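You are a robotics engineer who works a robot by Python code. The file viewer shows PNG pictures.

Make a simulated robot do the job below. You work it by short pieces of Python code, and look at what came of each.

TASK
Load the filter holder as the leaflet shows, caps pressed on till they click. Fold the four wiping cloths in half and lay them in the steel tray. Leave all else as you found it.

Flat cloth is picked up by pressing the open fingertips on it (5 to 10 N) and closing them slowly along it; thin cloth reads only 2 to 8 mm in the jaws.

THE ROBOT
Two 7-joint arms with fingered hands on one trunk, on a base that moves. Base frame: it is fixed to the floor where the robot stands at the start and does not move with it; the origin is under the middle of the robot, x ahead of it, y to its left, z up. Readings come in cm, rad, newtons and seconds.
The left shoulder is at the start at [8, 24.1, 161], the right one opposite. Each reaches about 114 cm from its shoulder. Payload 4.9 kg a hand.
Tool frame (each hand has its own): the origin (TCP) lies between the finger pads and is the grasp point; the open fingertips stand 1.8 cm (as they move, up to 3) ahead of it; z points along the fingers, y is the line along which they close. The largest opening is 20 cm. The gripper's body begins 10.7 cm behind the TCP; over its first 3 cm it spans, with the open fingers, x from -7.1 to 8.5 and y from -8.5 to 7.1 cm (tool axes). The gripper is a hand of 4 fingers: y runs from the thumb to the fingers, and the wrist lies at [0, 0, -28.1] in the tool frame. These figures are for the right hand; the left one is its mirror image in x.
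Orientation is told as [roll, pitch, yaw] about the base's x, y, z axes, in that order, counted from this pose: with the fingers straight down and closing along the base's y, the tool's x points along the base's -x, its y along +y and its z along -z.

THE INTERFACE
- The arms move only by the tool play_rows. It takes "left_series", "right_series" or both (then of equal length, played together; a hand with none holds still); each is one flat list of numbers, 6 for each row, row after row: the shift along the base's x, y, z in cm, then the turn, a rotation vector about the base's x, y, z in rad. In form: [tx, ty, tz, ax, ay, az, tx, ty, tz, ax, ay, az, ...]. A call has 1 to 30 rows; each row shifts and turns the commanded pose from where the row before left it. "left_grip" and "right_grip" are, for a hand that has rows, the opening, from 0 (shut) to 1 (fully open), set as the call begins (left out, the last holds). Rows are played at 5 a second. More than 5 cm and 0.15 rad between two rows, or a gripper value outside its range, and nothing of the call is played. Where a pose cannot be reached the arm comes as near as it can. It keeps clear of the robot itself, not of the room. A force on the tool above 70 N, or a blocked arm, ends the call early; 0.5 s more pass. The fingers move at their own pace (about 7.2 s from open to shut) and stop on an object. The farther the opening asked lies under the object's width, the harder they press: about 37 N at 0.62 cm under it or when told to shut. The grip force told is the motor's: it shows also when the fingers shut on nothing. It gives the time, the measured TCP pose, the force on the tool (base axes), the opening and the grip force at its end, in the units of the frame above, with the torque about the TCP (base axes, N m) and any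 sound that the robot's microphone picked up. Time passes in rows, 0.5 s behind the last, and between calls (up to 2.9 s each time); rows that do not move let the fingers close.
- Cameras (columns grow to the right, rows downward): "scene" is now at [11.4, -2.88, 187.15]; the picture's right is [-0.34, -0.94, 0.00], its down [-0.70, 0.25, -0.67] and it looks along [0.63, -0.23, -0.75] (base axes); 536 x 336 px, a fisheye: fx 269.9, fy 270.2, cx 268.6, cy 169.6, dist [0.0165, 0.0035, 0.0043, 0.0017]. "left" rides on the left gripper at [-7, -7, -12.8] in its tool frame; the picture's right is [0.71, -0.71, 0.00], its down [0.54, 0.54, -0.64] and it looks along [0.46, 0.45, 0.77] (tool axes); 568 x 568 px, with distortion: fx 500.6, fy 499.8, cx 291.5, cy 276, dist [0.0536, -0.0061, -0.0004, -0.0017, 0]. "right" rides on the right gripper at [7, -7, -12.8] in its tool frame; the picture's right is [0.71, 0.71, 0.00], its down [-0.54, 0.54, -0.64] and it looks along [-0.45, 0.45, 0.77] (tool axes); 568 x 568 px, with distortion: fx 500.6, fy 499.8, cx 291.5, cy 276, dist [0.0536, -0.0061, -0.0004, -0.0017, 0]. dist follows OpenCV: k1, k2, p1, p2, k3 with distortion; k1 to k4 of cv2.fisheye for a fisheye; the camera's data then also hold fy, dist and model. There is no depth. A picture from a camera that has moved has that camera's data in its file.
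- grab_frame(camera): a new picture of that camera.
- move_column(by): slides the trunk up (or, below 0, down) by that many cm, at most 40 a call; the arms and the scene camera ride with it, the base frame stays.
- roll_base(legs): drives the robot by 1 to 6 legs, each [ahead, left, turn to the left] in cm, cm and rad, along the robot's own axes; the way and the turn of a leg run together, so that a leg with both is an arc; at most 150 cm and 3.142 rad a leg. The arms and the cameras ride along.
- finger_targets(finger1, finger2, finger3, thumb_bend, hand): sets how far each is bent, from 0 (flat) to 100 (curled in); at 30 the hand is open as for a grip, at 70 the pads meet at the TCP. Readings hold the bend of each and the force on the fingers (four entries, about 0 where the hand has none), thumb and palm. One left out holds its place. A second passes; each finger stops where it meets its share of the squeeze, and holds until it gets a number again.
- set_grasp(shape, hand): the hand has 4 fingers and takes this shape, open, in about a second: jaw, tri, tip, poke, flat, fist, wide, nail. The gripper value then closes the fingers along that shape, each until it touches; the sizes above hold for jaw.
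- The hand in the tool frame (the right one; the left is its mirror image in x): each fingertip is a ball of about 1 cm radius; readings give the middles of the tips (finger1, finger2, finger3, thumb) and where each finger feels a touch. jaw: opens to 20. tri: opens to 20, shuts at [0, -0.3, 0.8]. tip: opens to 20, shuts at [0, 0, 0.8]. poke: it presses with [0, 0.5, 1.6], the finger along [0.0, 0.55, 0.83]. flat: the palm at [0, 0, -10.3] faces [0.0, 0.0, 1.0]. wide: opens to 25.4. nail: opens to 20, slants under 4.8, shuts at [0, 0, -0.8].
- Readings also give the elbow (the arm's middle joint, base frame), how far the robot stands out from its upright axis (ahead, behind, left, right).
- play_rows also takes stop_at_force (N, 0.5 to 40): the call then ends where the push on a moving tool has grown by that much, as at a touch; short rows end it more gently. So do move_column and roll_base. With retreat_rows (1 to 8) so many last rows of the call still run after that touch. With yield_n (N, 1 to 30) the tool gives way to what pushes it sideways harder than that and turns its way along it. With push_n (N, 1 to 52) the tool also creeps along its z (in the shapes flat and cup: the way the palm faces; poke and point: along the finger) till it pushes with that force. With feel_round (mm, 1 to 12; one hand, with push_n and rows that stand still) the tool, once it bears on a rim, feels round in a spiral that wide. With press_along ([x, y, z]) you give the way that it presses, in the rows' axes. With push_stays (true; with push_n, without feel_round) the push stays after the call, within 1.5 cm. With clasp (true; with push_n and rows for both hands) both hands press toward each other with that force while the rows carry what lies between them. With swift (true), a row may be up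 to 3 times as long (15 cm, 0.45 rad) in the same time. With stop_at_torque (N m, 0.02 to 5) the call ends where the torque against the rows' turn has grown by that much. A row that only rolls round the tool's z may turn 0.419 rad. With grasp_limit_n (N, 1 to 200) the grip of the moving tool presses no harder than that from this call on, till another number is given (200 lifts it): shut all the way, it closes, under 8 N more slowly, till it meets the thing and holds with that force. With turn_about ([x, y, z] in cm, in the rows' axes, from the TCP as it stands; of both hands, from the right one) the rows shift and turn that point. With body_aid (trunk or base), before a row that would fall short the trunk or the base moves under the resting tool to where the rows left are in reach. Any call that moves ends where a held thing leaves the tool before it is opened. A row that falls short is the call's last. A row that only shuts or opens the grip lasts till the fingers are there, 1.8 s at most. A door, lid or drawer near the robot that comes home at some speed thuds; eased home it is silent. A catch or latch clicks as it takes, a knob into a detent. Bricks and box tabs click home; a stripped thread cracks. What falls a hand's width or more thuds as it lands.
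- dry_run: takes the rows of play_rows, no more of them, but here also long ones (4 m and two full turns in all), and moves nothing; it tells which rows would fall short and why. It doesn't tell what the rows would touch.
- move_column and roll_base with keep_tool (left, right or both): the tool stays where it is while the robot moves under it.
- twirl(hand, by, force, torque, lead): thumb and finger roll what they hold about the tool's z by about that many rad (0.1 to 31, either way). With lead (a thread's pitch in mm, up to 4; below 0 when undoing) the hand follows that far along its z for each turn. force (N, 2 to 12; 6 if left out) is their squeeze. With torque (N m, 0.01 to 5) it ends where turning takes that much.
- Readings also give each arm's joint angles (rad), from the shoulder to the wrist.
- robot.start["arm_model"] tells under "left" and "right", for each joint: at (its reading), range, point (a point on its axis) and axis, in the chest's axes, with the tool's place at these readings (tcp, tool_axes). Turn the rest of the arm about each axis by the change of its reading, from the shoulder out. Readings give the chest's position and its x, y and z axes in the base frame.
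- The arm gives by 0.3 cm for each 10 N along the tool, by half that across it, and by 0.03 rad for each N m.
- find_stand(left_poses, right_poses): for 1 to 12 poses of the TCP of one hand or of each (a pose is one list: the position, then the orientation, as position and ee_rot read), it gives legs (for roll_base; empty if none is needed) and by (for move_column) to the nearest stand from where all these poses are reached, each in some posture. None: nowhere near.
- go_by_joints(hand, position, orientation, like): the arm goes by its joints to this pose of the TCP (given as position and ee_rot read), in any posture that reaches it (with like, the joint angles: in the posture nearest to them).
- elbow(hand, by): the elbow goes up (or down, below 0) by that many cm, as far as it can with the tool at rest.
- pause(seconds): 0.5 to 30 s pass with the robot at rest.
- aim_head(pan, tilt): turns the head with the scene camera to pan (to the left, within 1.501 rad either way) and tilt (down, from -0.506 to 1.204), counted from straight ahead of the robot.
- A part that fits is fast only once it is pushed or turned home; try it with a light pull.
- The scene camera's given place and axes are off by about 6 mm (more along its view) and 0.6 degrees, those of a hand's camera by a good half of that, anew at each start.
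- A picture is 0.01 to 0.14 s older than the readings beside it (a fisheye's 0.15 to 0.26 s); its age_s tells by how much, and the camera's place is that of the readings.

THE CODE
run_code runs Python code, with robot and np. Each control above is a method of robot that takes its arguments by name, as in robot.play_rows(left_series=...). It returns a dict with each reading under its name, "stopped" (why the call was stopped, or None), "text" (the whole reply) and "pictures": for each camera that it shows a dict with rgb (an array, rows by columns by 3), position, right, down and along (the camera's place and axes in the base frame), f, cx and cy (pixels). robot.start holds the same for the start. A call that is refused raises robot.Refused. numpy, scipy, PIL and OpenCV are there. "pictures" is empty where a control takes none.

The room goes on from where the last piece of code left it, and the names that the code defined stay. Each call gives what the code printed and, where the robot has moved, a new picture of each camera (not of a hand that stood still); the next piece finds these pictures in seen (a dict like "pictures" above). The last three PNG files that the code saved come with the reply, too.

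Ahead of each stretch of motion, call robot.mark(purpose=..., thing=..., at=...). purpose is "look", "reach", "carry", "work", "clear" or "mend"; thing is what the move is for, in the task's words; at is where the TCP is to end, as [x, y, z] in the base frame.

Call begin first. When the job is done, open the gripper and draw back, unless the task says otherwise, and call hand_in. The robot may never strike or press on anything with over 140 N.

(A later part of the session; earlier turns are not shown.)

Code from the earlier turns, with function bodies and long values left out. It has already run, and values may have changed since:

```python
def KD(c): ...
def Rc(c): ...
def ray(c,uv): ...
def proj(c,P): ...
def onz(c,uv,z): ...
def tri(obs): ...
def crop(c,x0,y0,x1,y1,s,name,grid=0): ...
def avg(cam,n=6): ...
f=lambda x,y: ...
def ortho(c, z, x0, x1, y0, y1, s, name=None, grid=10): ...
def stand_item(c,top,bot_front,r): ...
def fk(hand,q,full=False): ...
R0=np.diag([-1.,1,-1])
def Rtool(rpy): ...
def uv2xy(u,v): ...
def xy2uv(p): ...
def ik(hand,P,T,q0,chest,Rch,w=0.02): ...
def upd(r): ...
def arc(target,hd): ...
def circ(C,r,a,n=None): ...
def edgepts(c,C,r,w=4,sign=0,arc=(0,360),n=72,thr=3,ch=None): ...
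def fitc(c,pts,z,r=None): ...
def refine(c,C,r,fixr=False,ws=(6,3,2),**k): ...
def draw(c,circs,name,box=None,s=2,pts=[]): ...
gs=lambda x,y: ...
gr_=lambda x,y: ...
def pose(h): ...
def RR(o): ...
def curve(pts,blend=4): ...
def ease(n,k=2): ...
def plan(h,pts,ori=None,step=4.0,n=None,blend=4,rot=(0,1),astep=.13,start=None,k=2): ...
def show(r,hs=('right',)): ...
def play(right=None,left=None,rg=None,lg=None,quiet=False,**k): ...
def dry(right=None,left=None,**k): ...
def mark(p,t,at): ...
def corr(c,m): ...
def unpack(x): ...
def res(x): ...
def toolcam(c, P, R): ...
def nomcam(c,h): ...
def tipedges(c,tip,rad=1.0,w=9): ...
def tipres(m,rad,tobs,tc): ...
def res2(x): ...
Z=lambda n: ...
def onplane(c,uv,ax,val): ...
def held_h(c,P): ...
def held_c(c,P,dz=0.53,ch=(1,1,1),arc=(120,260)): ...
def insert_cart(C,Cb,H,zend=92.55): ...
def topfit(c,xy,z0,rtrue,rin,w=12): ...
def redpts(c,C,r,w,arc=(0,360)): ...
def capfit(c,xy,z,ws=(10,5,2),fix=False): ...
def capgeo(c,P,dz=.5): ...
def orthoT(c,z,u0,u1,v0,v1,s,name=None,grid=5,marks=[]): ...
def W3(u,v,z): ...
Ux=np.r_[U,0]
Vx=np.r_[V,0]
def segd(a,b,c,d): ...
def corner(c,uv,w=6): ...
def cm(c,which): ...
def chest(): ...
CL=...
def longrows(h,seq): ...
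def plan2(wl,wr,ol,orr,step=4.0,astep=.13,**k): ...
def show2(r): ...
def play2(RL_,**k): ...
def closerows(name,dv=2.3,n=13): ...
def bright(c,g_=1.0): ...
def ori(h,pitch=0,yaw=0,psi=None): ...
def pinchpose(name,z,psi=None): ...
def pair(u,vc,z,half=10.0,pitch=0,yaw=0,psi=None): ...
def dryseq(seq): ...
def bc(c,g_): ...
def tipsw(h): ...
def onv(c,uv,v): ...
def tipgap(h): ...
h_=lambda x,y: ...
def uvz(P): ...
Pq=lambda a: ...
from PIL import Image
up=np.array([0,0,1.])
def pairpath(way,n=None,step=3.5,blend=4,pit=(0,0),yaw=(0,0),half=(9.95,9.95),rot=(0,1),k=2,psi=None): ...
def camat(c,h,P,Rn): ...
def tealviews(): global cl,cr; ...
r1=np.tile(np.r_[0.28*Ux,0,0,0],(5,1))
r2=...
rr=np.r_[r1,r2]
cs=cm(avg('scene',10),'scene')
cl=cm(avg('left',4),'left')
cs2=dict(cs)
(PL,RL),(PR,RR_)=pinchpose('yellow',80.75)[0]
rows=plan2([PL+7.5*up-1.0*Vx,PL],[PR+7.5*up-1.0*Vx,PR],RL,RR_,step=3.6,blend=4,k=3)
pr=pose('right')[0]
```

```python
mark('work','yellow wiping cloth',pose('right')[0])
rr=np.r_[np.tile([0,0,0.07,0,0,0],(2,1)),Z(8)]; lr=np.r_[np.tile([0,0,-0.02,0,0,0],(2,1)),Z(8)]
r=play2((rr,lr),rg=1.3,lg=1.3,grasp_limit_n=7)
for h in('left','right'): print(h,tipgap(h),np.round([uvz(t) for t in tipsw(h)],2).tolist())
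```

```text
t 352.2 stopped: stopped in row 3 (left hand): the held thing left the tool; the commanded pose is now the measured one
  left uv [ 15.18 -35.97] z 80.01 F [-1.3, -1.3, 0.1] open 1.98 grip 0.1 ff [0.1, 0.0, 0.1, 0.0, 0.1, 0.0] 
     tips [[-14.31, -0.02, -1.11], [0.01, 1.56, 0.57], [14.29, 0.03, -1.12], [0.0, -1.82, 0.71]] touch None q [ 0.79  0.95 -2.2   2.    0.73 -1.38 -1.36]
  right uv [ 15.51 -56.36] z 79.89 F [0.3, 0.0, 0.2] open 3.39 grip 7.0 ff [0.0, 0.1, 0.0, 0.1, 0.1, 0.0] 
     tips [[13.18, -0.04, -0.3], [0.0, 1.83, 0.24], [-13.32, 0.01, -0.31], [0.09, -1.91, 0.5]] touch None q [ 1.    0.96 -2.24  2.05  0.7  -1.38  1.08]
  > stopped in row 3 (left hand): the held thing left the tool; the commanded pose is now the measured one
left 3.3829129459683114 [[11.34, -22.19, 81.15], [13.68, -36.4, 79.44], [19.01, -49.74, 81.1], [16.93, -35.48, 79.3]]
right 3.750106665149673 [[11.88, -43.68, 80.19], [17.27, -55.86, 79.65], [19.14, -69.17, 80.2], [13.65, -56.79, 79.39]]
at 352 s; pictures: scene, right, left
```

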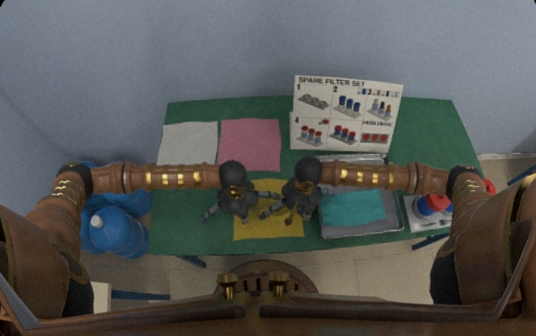

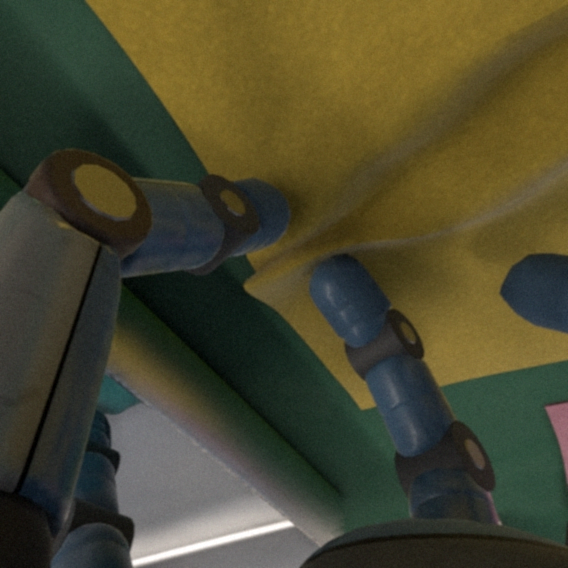

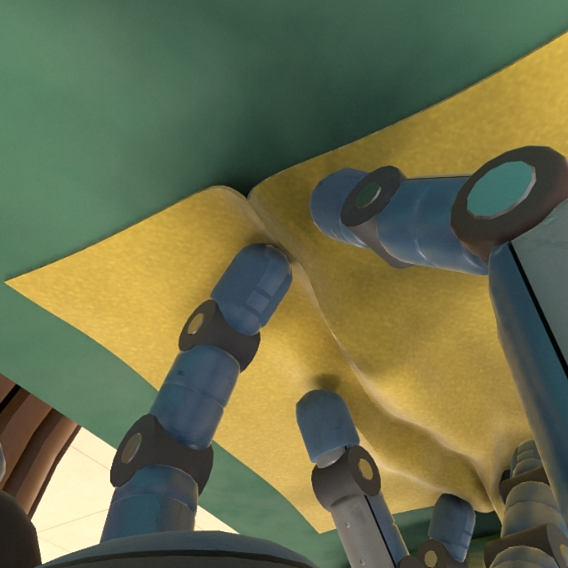

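```python
cs=cm(avg('scene',8),'scene'); cl=cm(avg('left',4),'left'); cr=cm(avg('right',4),'right')
cs2=dict(cs); cs2['rgb']=np.clip(cs['rgb']*1.5,0,255).astype(np.uint8)
orthoT(cs2,78.3,-3,37,-100,-28,15,'o_s.png')
Image.fromarray(cl['rgb'][140:340,160:400]).resize((960,800),Image.LANCZOS).save('zl.png')
Image.fromarray(np.clip(cr['rgb'][160:360,200:440]*1.7,0,255).astype(np.uint8)).resize((960,800),Image.LANCZOS).save('zr.png')
print('NL',np.round(uvz(onz(cl,(5,283),78.2)),1),'NR',np.round(uvz(onz(cl,(319,533),78.2)),1),'FR',np.round(uvz(onz(cr,(361,409),78.2)),1))
for z in(79,80,81): print(np.round(uvz(onz(cl,(247,198),z)),1),np.round(uvz(onz(cr,(244,287),z)),1))
```

```text
NL [  4.6 -32.7  78.2] NR [  4.9 -57.4  78.2] FR [ 26.4 -58.8  78.2]
[ 14.7 -33.7  79. ] [ 16.4 -59.   79. ]
[ 15.1 -33.2  80. ] [ 15.7 -58.5  80. ]
[ 15.5 -32.8  81. ] [ 15.  -57.9  81. ]
at 354 s; pictures: o_s.png, zl.png, zr.png
```

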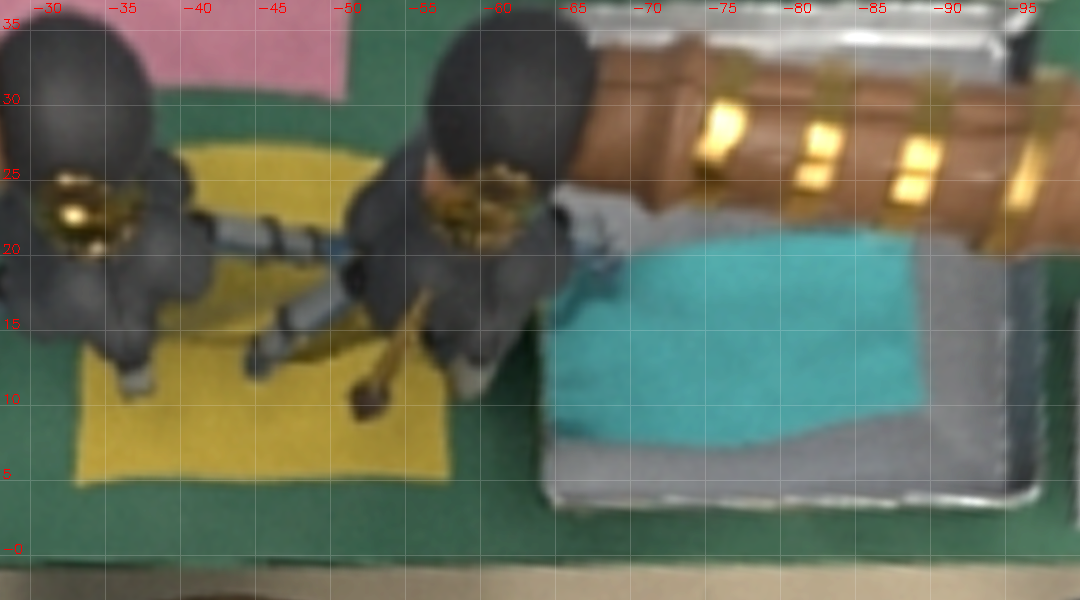

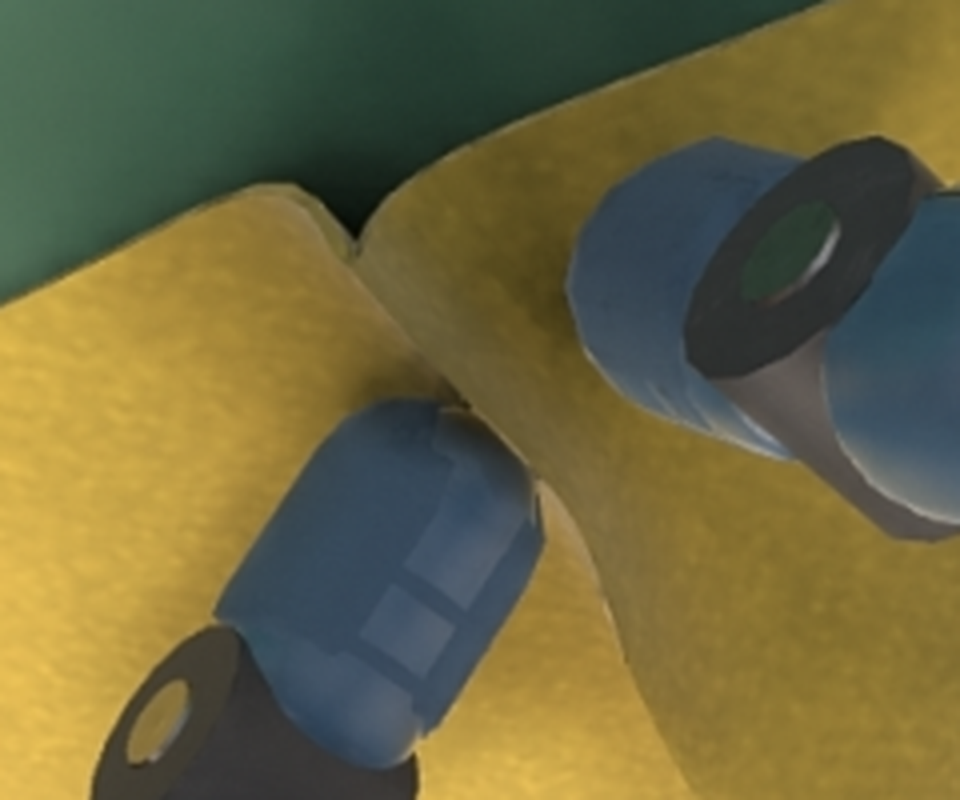

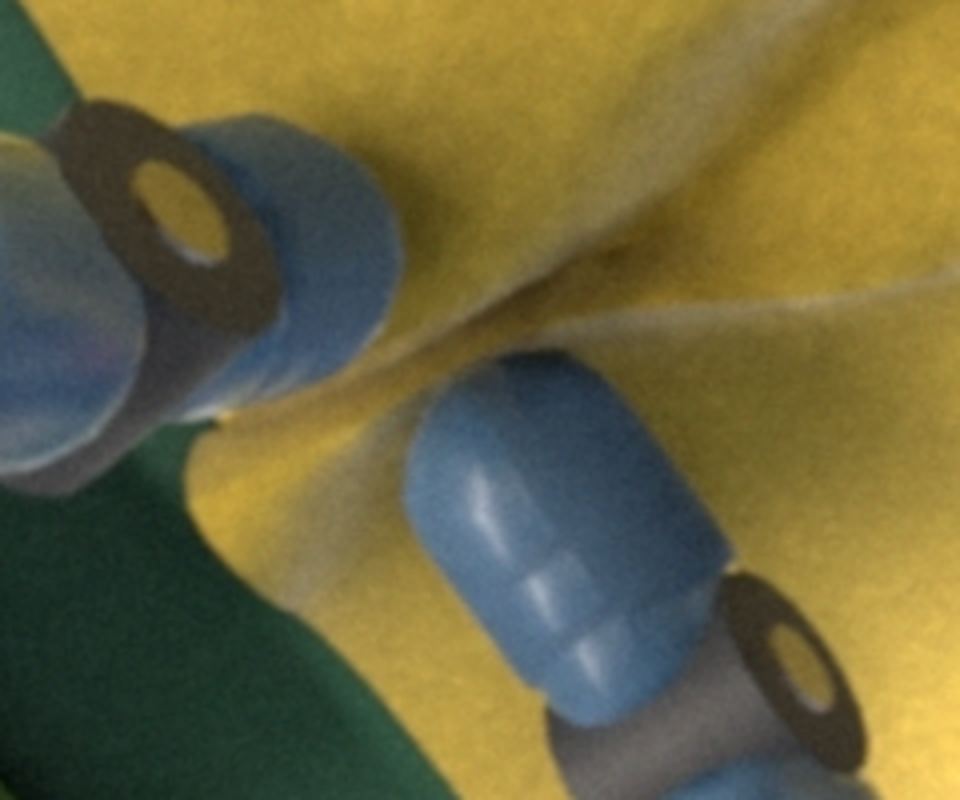

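```python
rr=np.r_[np.tile([0,0,0.04,0,0,0],(2,1)),Z(6)]; lr=np.r_[np.tile([0,0,-0.02,0,0,0],(2,1)),Z(6)]
r=play2((rr,lr),rg=0,lg=0,grasp_limit_n=7)
for h in('left','right'): print(h,tipgap(h),np.round([uvz(t) for t in tipsw(h)],2).tolist())
```

```text
t 356.4 stopped: None
  left uv [ 15.09 -36.  ] z 80.16 F [-3.2, -1.5, 5.3] open 0.0 grip 7.0 ff [0.1, 0.0, 0.1, 0.0, 0.0, 0.1] 
     tips [[-11.55, -0.02, 0.53], [0.05, 1.02, 0.89], [11.62, 0.01, 0.59], [0.02, -0.88, 1.01]] touch None q [ 0.79  0.95 -2.19  2.01  0.74 -1.39 -1.36]
  right uv [ 15.5  -56.38] z 79.96 F [0.1, 0.1, 1.2] open 1.58 grip 7.1 ff [0.0, 0.0, 0.0, 0.0, 0.0, 0.0] 
     tips [[11.51, -0.06, 0.57], [-0.03, 1.04, 0.47], [-12.03, -0.03, 0.51], [0.03, -1.02, 0.52]] touch None q [ 1.    0.96 -2.24  2.05  0.7  -1.38  1.08]
left 1.9040220586957495 [[12.0, -24.87, 79.65], [14.12, -36.32, 79.27], [18.22, -47.19, 79.55], [15.94, -35.78, 79.15]]
right 2.061480050837262 [[12.31, -45.32, 79.34], [16.52, -56.12, 79.49], [18.75, -67.96, 79.5], [14.52, -56.63, 79.44]]
at 356 s; pictures: scene, right, left
```

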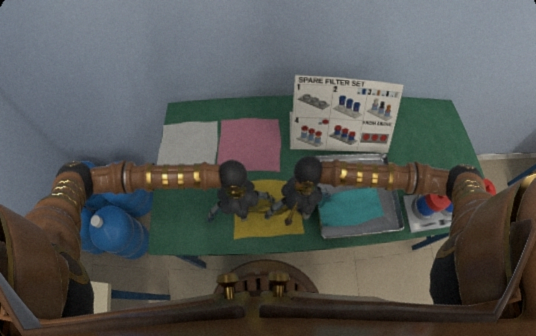

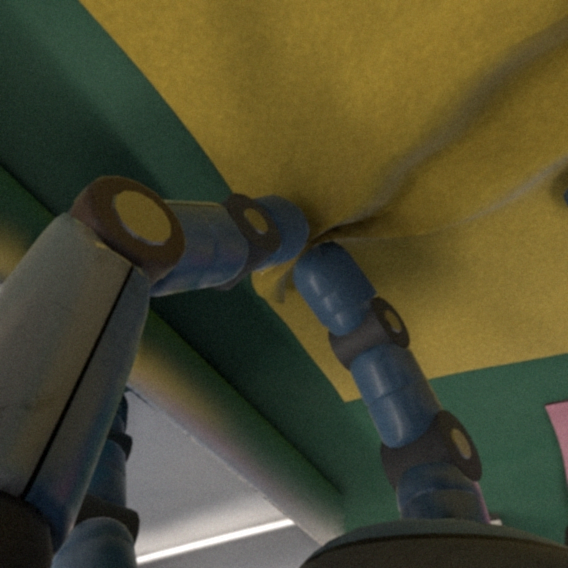

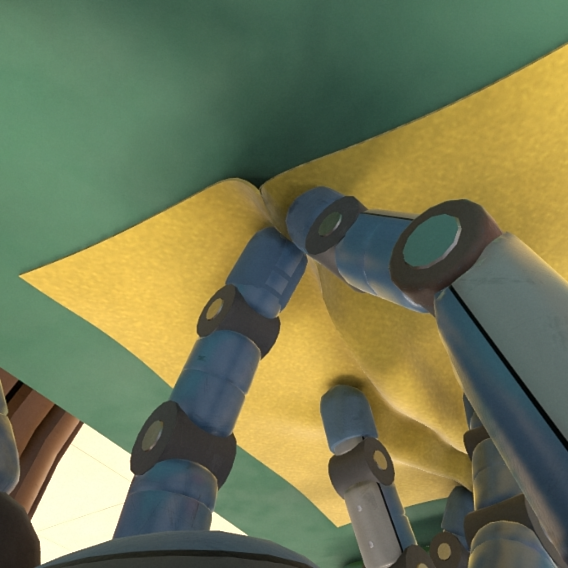

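```python
mark('work','yellow wiping cloth',pose('right')[0]+7*up)
lr=np.diff(ease(6,2))[:,None]*np.array([0,0,7.0,0,0,0])
r=play2((lr,lr))
cs=cm(avg('scene',8),'scene'); cl=cm(avg('left',4),'left'); cr=cm(avg('right',4),'right')
cs2=dict(cs); cs2['rgb']=np.clip(cs['rgb']*1.5,0,255).astype(np.uint8)
orthoT(cs2,78.3,-3,37,-100,-28,15,'o_s.png')
orthoT(cl,78.2,0,32,-64,-28,20,'o_l.png'); cr2=dict(cr); cr2['rgb']=np.clip(cr['rgb']*1.5,0,255).astype(np.uint8)
orthoT(cr2,78.2,0,32,-64,-28,20,'o_r.png')
for h in('left','right'): print(h,tipgap(h),np.round([uvz(t) for t in tipsw(h)[[1,3]]],2).tolist())
```

```text
t 358.0 stopped: None
  left uv [ 15.25 -35.97] z 86.97 F [-0.8, -1.5, -0.6] open 0.0 grip 6.9 ff [0.0, 0.0, 0.0, 0.0, 0.1, 0.1] 
     tips [[-11.55, -0.02, 0.53], [-0.01, 1.0, 1.1], [11.62, 0.01, 0.59], [0.02, -0.88, 1.01]] touch None q [ 0.79  1.01 -2.12  2.14  0.81 -1.49 -1.32]
  right uv [ 15.51 -56.32] z 86.99 F [-0.5, -1.0, -0.9] open 1.58 grip 6.7 ff [0.0, 0.1, 0.1, 0.0, 0.0, 0.0] 
     tips [[11.51, -0.06, 0.57], [-0.03, 1.04, 0.47], [-11.49, -0.02, 0.66], [0.03, -1.02, 0.52]] touch None q [ 1.    1.01 -2.16  2.19  0.78 -1.5   1.11]
left 1.8823920951810225 [[14.28, -36.23, 85.87], [16.1, -35.75, 85.96]]
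right 2.061480050837262 [[16.52, -56.06, 86.52], [14.52, -56.56, 86.47]]
at 358 s; pictures: scene, right, left, o_s.png, o_l.png, o_r.png
```

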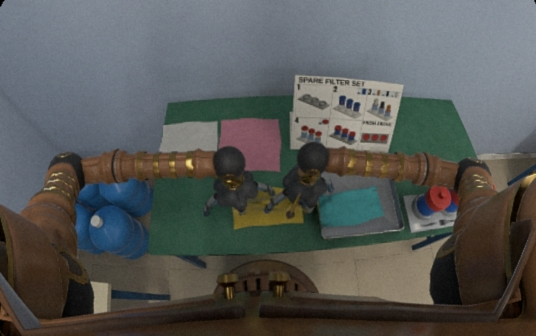

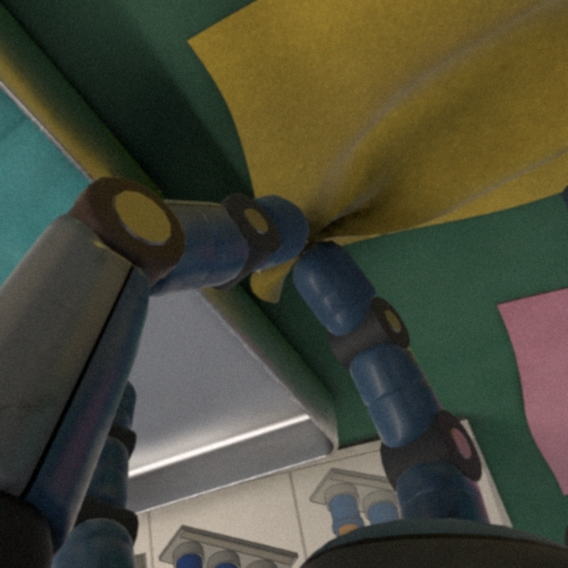

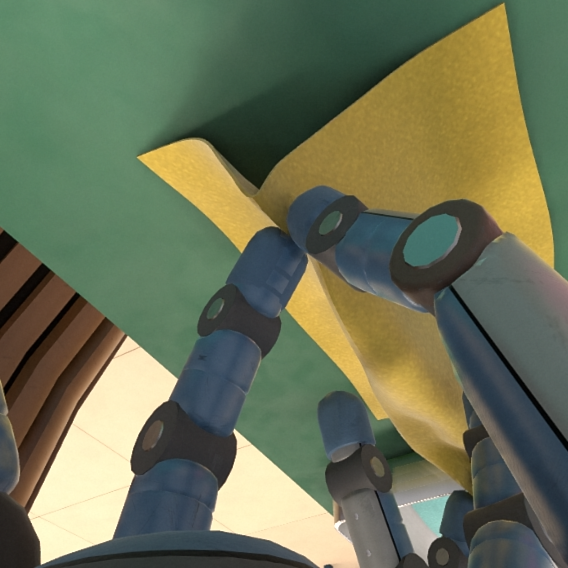

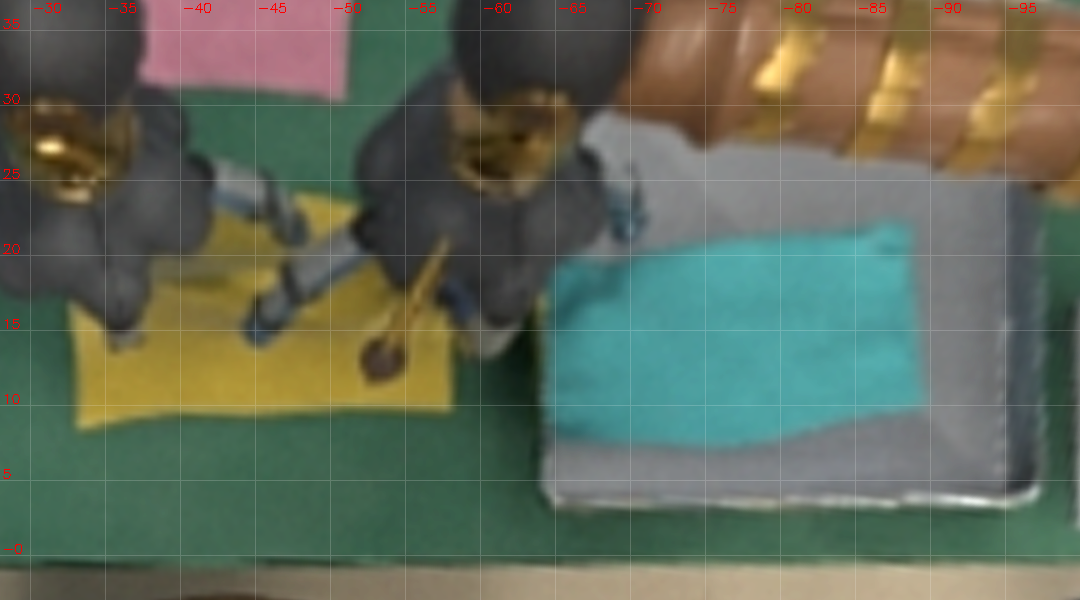

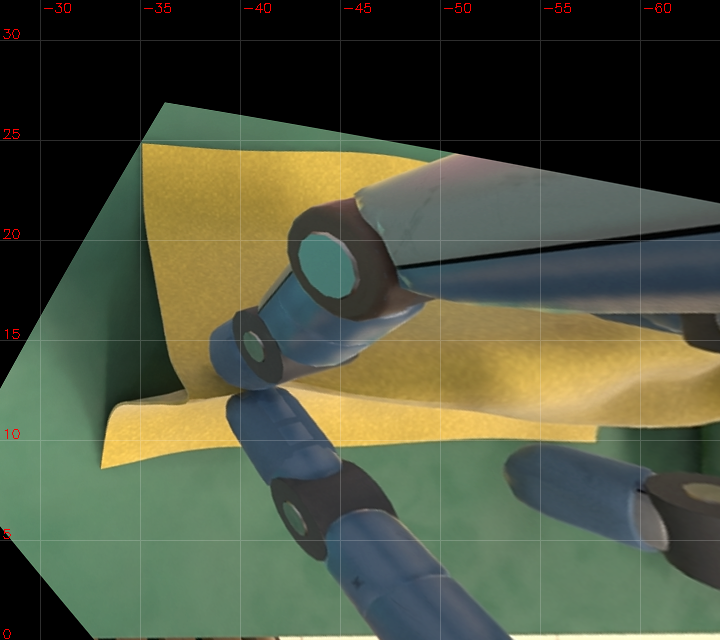

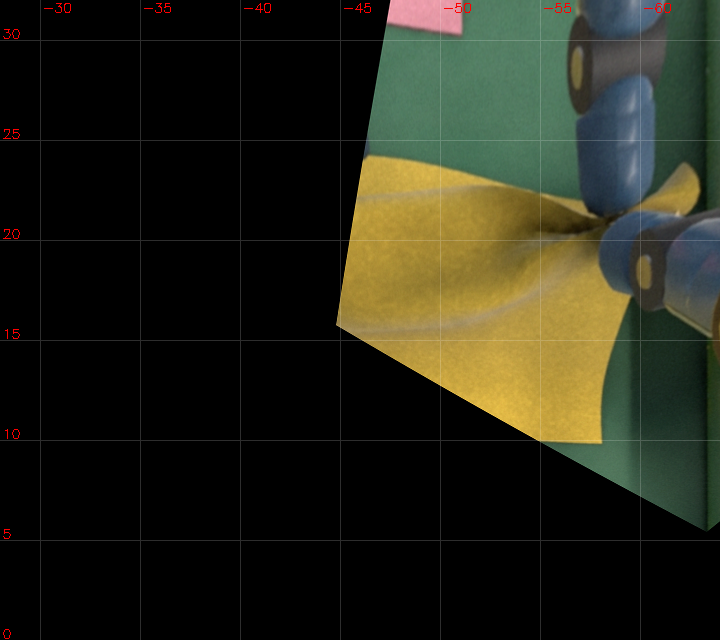

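```python
def intool(c,h,px,axis,val):
    p,Rn=pose(h); M=Rn.as_matrix()@R0; o=M.T@(np.array(c['position'])-p); d=M.T@ray(c,px)
    return o+d*(val-o[axis])/d[axis]
print('right f2 joints',[np.round(intool(cr,'right',px,0,x),2) for px,x in(((392,315),1.2),((458,437),1.35))])
print('right thumb joints',[np.round(intool(cr,'right',px,0,x),2) for px,x in(((254,217),1.2),((141,216),1.35))])
print('left f2 joints',[np.round(intool(cl,'left',px,0,x),2) for px,x in(((216,311),-1.2),((153,435),-1.35))])
print('left thumb joints',[np.round(intool(cl,'left',px,0,x),2) for px,x in(((331,221),-1.2),((432,241),-1.35))])
print('right inner spare',[np.round(intool(cl,'right',px,1,y),2) for px,y in(((344,415),0),((377,467),1.2))])
```

```text
right f2 joints [array([ 1.2 ,  3.14, -1.16]), array([ 1.35,  5.02, -4.74])]
right thumb joints [array([ 1.2 , -2.75, -1.82]), array([ 1.35, -5.44, -4.83])]
left f2 joints [array([-1.2 ,  2.28, -1.47]), array([-1.35,  4.09, -5.  ])]
left thumb joints [array([-1.2 , -2.51, -1.63]), array([-1.35, -4.9 , -5.05])]
right inner spare [array([11.26,  0.  ,  0.93]), array([10.98,  1.2 , -1.96])]
at 358 s; pictures: none, as the robot has not moved
```

```python
pl=pose('left')[0]; pr=pose('right')[0]; m=uvz((pl+pr)/2); hw=np.linalg.norm((pl-pr)[:2])/2; print(m,hw)
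rows=pairpath([(m[0],m[1],99.0),(17.5,-70,98.5),(19.0,-79.3,96.5)],pit=(0,0.15),half=(hw,hw+0.1),rot=(0.15,1),blend=5,step=3.0,k=3)
print(len(rows[0])); print(np.round([uvz(p) for p in pl+np.cumsum(rows[1][:,:3],0)],1).tolist())
mark('carry','yellow wiping cloth',W3(30.4,-89.5,82.4))
r=play2(rows)
cs=cm(avg('scene',8),'scene'); cl=cm(avg('left',4),'left'); cr=cm(avg('right',4),'right')
orthoT(cl,78.8,0,36,-98,-60,24,'o_l.png')
Image.fromarray(np.clip(cs['rgb'][120:260,290:440]*1.5,0,255).astype(np.uint8)).resize((1050,980),Image.LANCZOS).save('zs.png')
```

```text
[ 15.38 -46.14  86.98] 10.173766510000116
18
[[15.2, -36.0, 87.7], [15.2, -36.0, 89.2], [15.2, -36.0, 91.3], [15.3, -36.0, 94.3], [15.3, -36.7, 97.0], [15.5, -39.0, 98.7], [15.8, -41.8, 98.9], [16.1, -44.7, 98.8], [16.3, -47.6, 98.8], [16.6, -50.5, 98.7], [16.9, -53.4, 98.6], [17.2, -56.3, 98.5], [17.5, -59.2, 98.3], [17.9, -62.0, 97.9], [18.3, -64.8, 97.4], [18.7, -66.9, 97.0], [18.9, -68.3, 96.7], [19.0, -69.0, 96.5]]
t 362.9 stopped: None
  left uv [ 18.87 -69.01] z 96.5 F [-0.9, -0.6, -0.1] open 0.0 grip 7.5 ff [0.0, 0.0, 0.1, 0.0, 0.0, 0.0] 
     tips [[-11.55, -0.02, 0.53], [0.03, 1.02, 0.84], [11.62, 0.01, 0.59], [0.02, -0.88, 1.01]] touch None q [-0.11  1.03 -1.48  1.53  1.18 -1.62 -1.27]
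  right uv [ 19.07 -89.63] z 96.46 F [0.0, -0.8, -0.1] open 1.57 grip 6.8 ff [0.0, 0.1, 0.0, 0.1, 0.0, 0.0] 
     tips [[11.51, -0.06, 0.57], [-0.03, 1.04, 0.47], [-11.49, -0.02, 0.66], [0.03, -1.02, 0.52]] touch None q [ 1.5   1.36 -1.98  2.06  1.27 -1.45  0.36]
at 364 s; pictures: scene, right, left, o_l.png, zs.png
```

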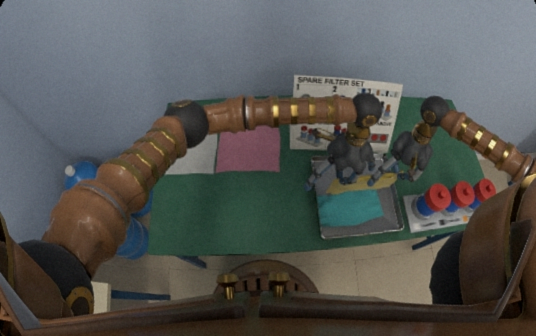

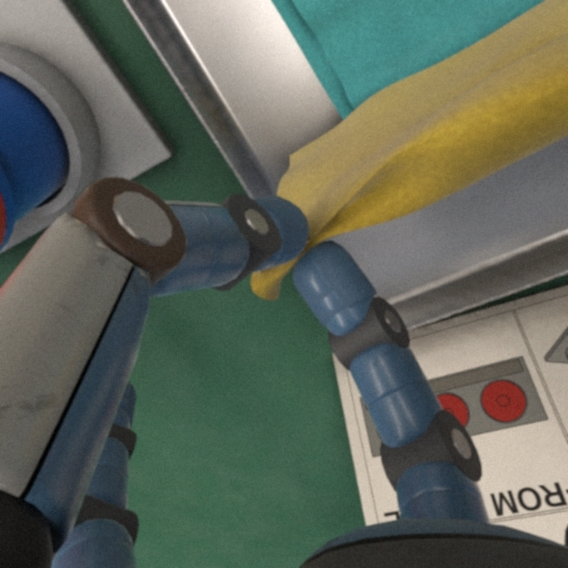

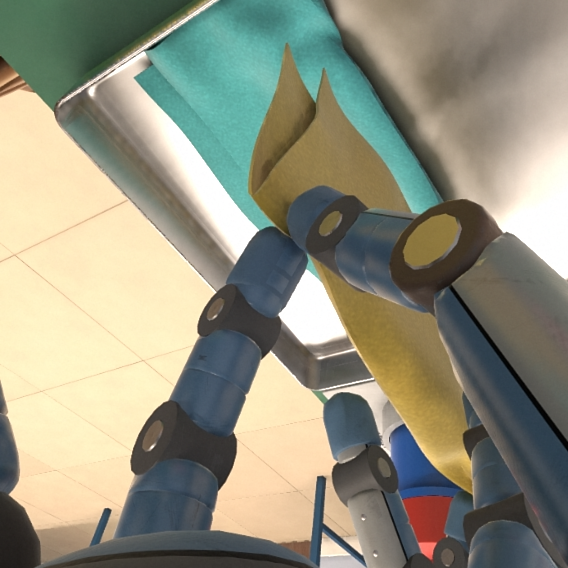

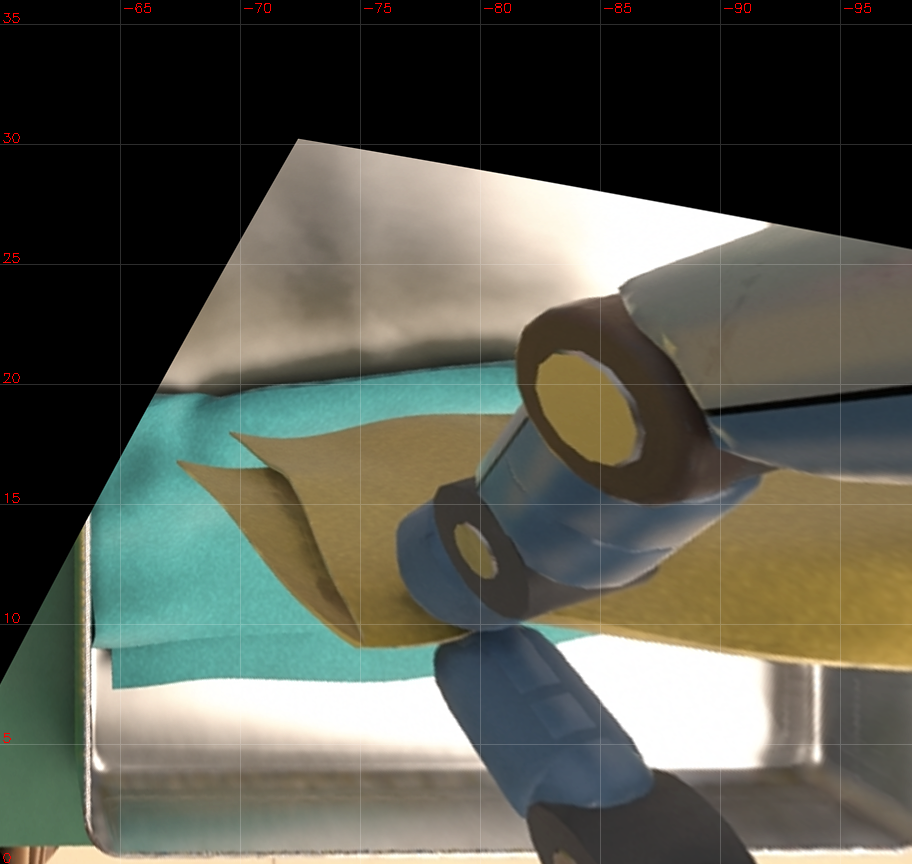

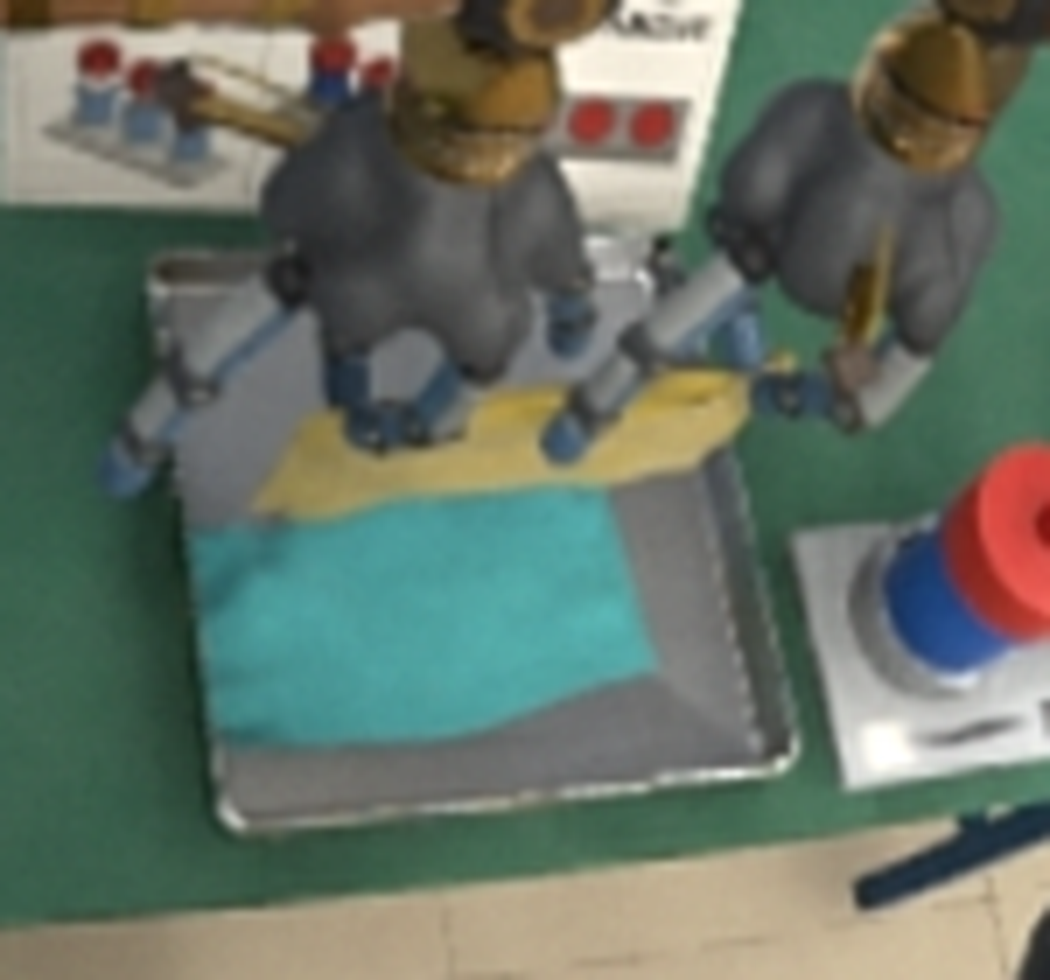

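```python
for px in((287,42),(323,68),(400,185)):
    print(px,[np.round(uvz(onz(cl,px,z)),1).tolist() for z in(80,81,82,83,84,85,86)])
P,e=tri([(cl,np.array((287,42))),(cs,np.array((290+250/7,120+510/7)))]); print(np.round(uvz(P),1),e)
P,e=tri([(cr,np.array((291,154))),(cs,np.array((290+700/7,120+465/7)))]); print(np.round(uvz(P),1),e)
print([np.round(uvz(onz(cr,(291,154),z)),1).tolist() for z in(82,84,86,88)])
```

```text
(287, 42) [[17.2, -67.1, 80.0], [17.5, -66.8, 81.0], [17.8, -66.6, 82.0], [18.1, -66.3, 83.0], [18.4, -66.1, 84.0], [18.7, -65.9, 85.0], [19.0, -65.6, 86.0]]
(323, 68) [[18.3, -69.2, 80.0], [18.5, -68.9, 81.0], [18.8, -68.6, 82.0], [19.0, -68.2, 83.0], [19.3, -67.9, 84.0], [19.6, -67.6, 85.0], [19.8, -67.3, 86.0]]
(400, 185) [[19.2, -78.2, 80.0], [19.4, -77.5, 81.0], [19.6, -76.9, 82.0], [19.9, -76.3, 83.0], [20.1, -75.6, 84.0], [20.3, -75.0, 85.0], [20.5, -74.4, 86.0]]
[ 18.3 -66.3  83.9] [4.9, 0.6]
[ 18.3 -90.5  86.9] [5.1, 0.7]
[[19.8, -91.5, 82.0], [19.2, -91.1, 84.0], [18.7, -90.6, 86.0], [18.2, -90.1, 88.0]]
at 364 s; pictures: none, as the robot has not moved
```

```python
rows=pairpath([(18.9,-79.3,93.8),(22.0,-79.3,91.2),(29.6,-79.3,82.6)],pit=(0.15,0.15),half=(hw+0.1,hw+0.1),blend=1.5,step=1.5,k=2)
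print(len(rows[0]))
r=play2(rows,)
cs=cm(avg('scene',8),'scene'); cl=cm(avg('left',4),'left'); cr=cm(avg('right',4),'right')
orthoT(cl,78.9,0,36,-98,-60,24,'o_l.png')
```

```text
15
t 367.2 stopped: None
  left uv [ 29.72 -69.  ] z 82.53 F [-0.3, -0.2, 0.0] open 0.0 grip 6.7 ff [0.0, 0.0, 0.0, 0.0, 0.0, 0.0] 
     tips [[-11.55, -0.02, 0.53], [0.03, 1.02, 0.84], [11.62, 0.01, 0.59], [0.02, -0.88, 1.01]] touch None q [-0.25  0.99 -1.47  0.96  1.17 -1.37 -1.66]
  right uv [ 29.55 -89.49] z 82.62 F [0.4, -0.6, 0.8] open 1.57 grip 6.9 ff [0.0, 0.1, 0.0, 0.1, 0.0, 0.0] 
     tips [[11.51, -0.06, 0.57], [-0.03, 1.04, 0.47], [-11.49, -0.02, 0.66], [0.03, -1.02, 0.52]] touch None q [ 1.25  1.17 -1.99  1.58  1.2  -1.32  0.22]
at 367 s; pictures: scene, right, left, o_l.png
```

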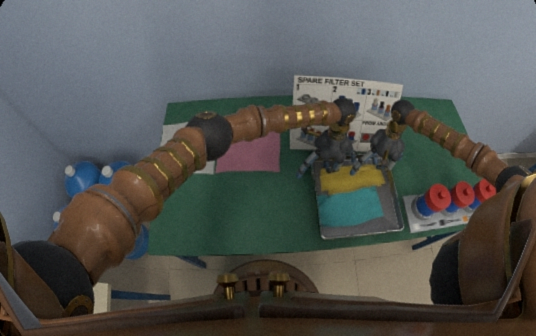

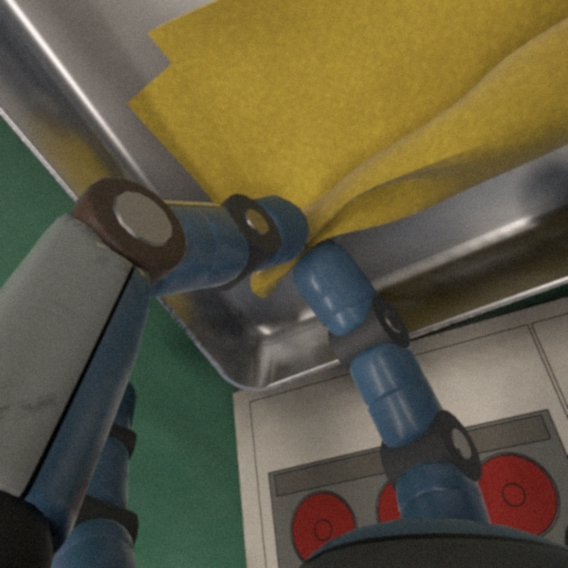

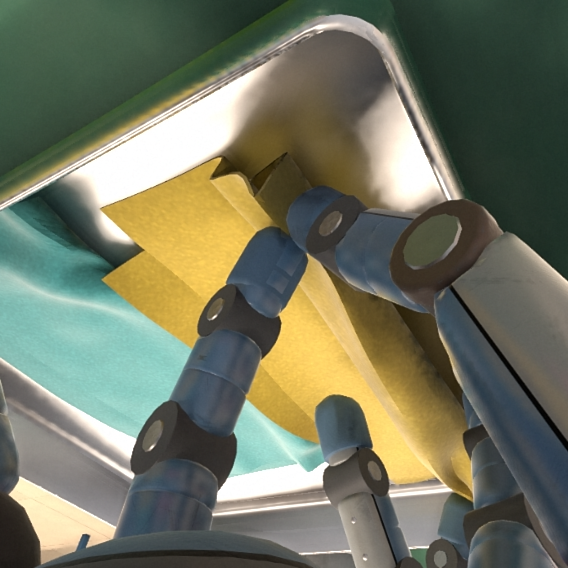

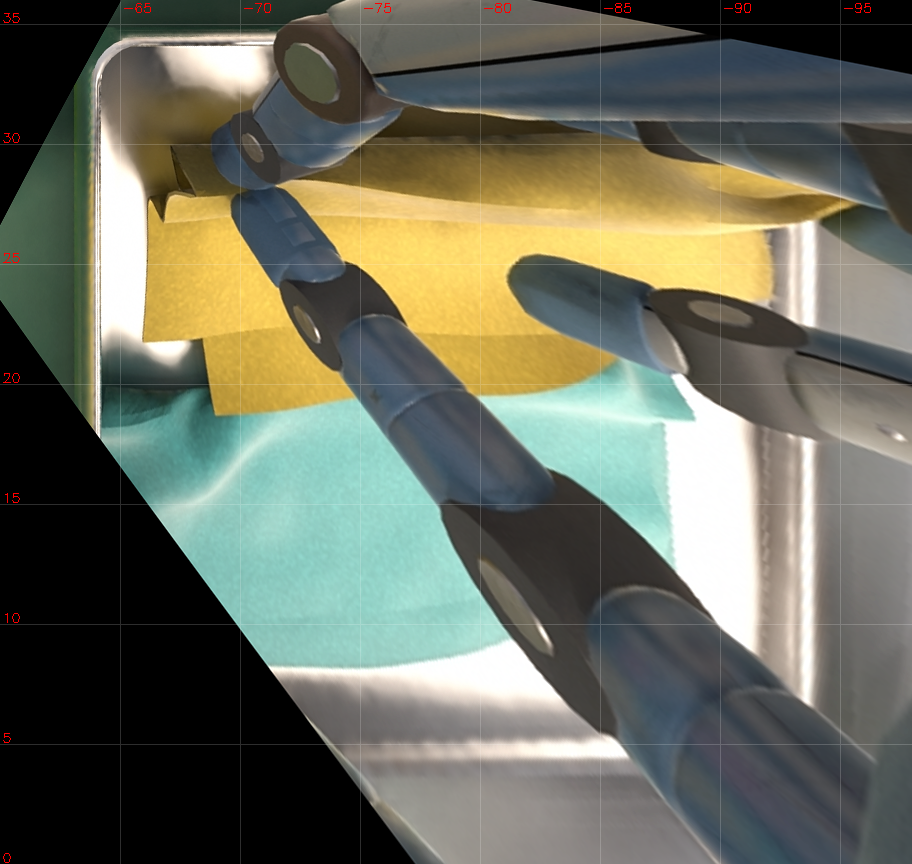

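```python
print('R top',np.round(uvz(onz(cr,(128,104),79.0)),1),'R bottom',np.round(uvz(onz(cr,(149,33),78.7)),1))
print('L top',np.round(uvz(onz(cl,(101,207),78.8)),1),'L bottom',np.round(uvz(onz(cl,(102,279),79.4)),1))
cs2=dict(cs); cs2['rgb']=np.clip(cs['rgb']*1.5,0,255).astype(np.uint8)
orthoT(cs2,78.9,0,36,-98,-60,24,'o_s.png')
cr2=dict(cr); cr2['rgb']=np.clip(cr['rgb']*1.5,0,255).astype(np.uint8)
orthoT(cr2,78.9,10,40,-98,-70,28,'o_r.png')
```

```text
R top [ 23.3 -92.9  79. ] R bottom [ 21.9 -90.9  78.7]
L top [ 21.8 -65.9  78.8] L bottom [ 19.3 -68.7  79.4]
at 367 s; pictures: o_s.png, o_r.png
```

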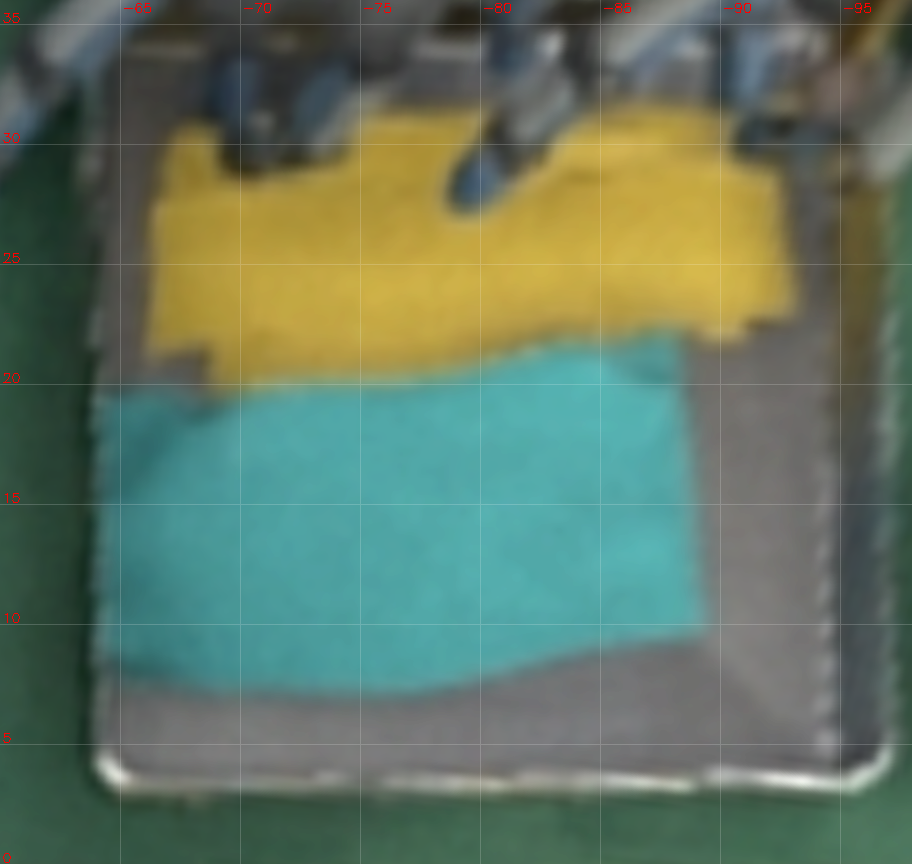

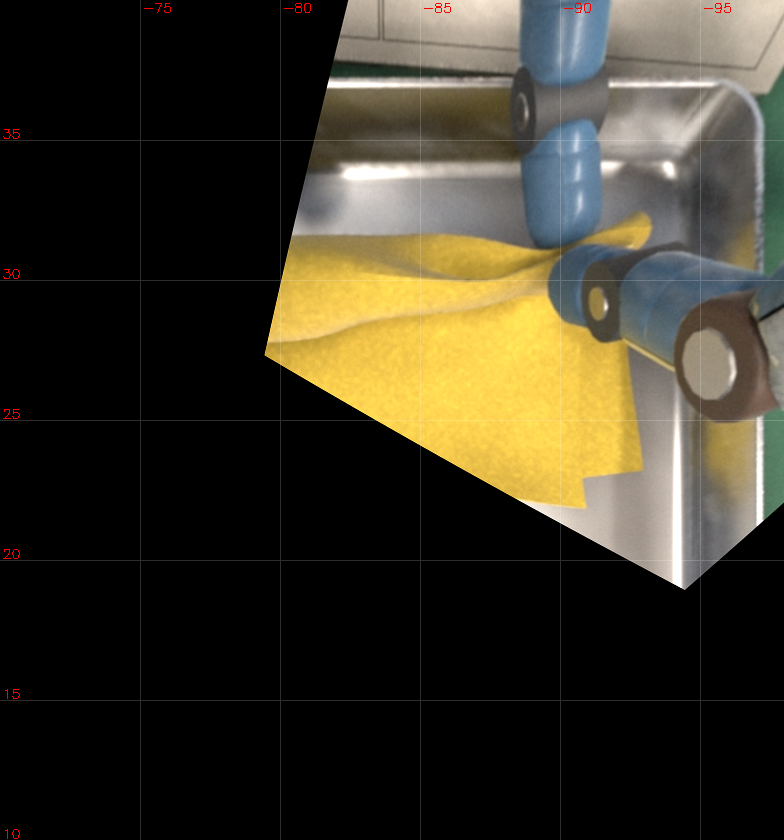

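```python
mark('mend','yellow wiping cloth',W3(29.6,-90.2,82.6))
rows=pairpath([(22.5,-79.1,91.0),(19.3,-78.7,95.0),(16.2,-78.3,95.6)],pit=(0.15,0.2),half=(hw+0.1,hw+0.1),blend=2,step=2.2,k=2)
r=play2(rows)
cs=cm(avg('scene',4),'scene'); cl=cm(avg('left',3),'left')
```

```text
t 369.9 stopped: None
  left uv [ 16.19 -68.01] z 95.63 F [-0.7, -0.5, -0.8] open 0.0 grip 7.3 ff [0.1, 0.0, 0.0, 0.1, 0.1, 0.0] 
     tips [[-11.55, -0.02, 0.53], [0.03, 1.02, 0.84], [11.62, 0.01, 0.59], [0.02, -0.88, 1.01]] touch None q [-0.09  1.   -1.5   1.57  1.2  -1.62 -1.25]
  right uv [ 16.22 -88.63] z 95.56 F [-0.3, -0.1, -0.1] open 1.57 grip 6.9 ff [0.0, 0.1, 0.1, 0.1, 0.0, 0.0] 
     tips [[11.51, -0.06, 0.57], [0.05, 1.15, 0.26], [-11.49, -0.02, 0.66], [0.03, -1.02, 0.52]] touch None q [ 1.52  1.35 -2.01  2.09  1.27 -1.48  0.39]
at 371 s; pictures: scene, right, left
```

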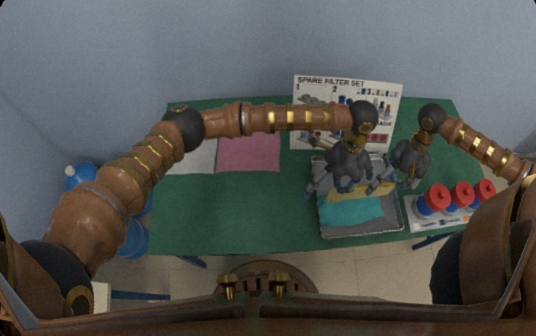

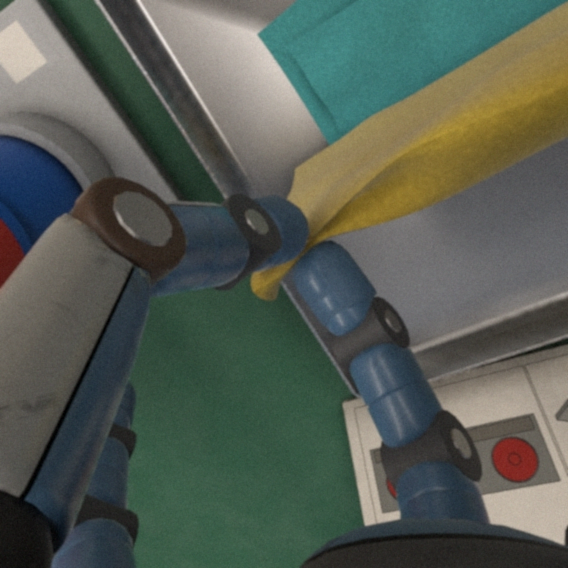

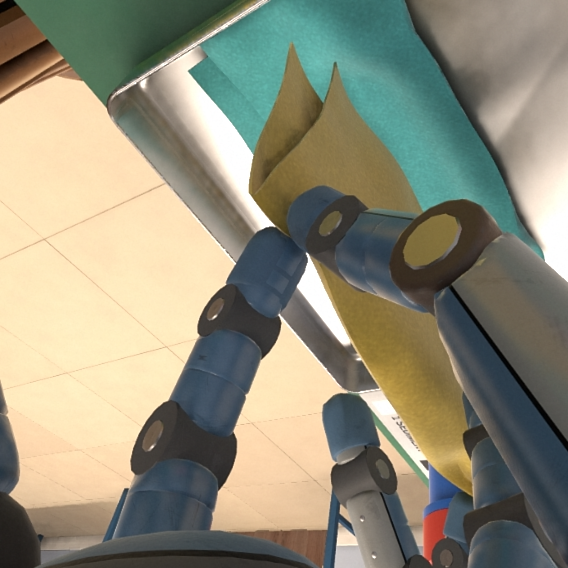

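```python
rows=pairpath([(17.7,-78.6,93.4),(18.4,-80.1,91.0),(29.6,-80.0,82.6)],pit=(0.2,0.15),half=(hw+0.1,hw+0.1),blend=0.8,step=1.2,k=2)
print(len(rows[0]))
r=play2(rows)
cs=cm(avg('scene',8),'scene'); cl=cm(avg('left',4),'left'); cr=cm(avg('right',4),'right')
orthoT(cl,79.1,0,36,-98,-60,24,'o_l.png')
cs2=dict(cs); cs2['rgb']=np.clip(cs['rgb']*1.5,0,255).astype(np.uint8)
orthoT(cs2,79.0,0,36,-98,-60,24,'o_s.png')
```

```text
19
t 374.9 stopped: None
  left uv [ 29.6 -69.8] z 82.55 F [-0.7, -0.4, 0.5] open 0.0 grip 6.7 ff [0.0, 0.0, 0.1, 0.1, 0.0, 0.0] 
     tips [[-11.55, -0.02, 0.53], [0.03, 1.02, 0.84], [11.62, 0.01, 0.59], [0.02, -0.88, 1.01]] touch None q [-0.28  0.99 -1.46  0.94  1.17 -1.37 -1.66]
  right uv [ 29.57 -90.26] z 82.57 F [0.2, -0.3, -0.6] open 1.57 grip 6.6 ff [0.0, 0.1, 0.1, 0.0, 0.0, 0.0] 
     tips [[11.51, -0.06, 0.57], [0.05, 1.15, 0.26], [-11.49, -0.02, 0.66], [0.03, -1.02, 0.52]] touch None q [ 1.25  1.17 -1.99  1.57  1.21 -1.32  0.2 ]
at 375 s; pictures: scene, right, left, o_l.png, o_s.png
```

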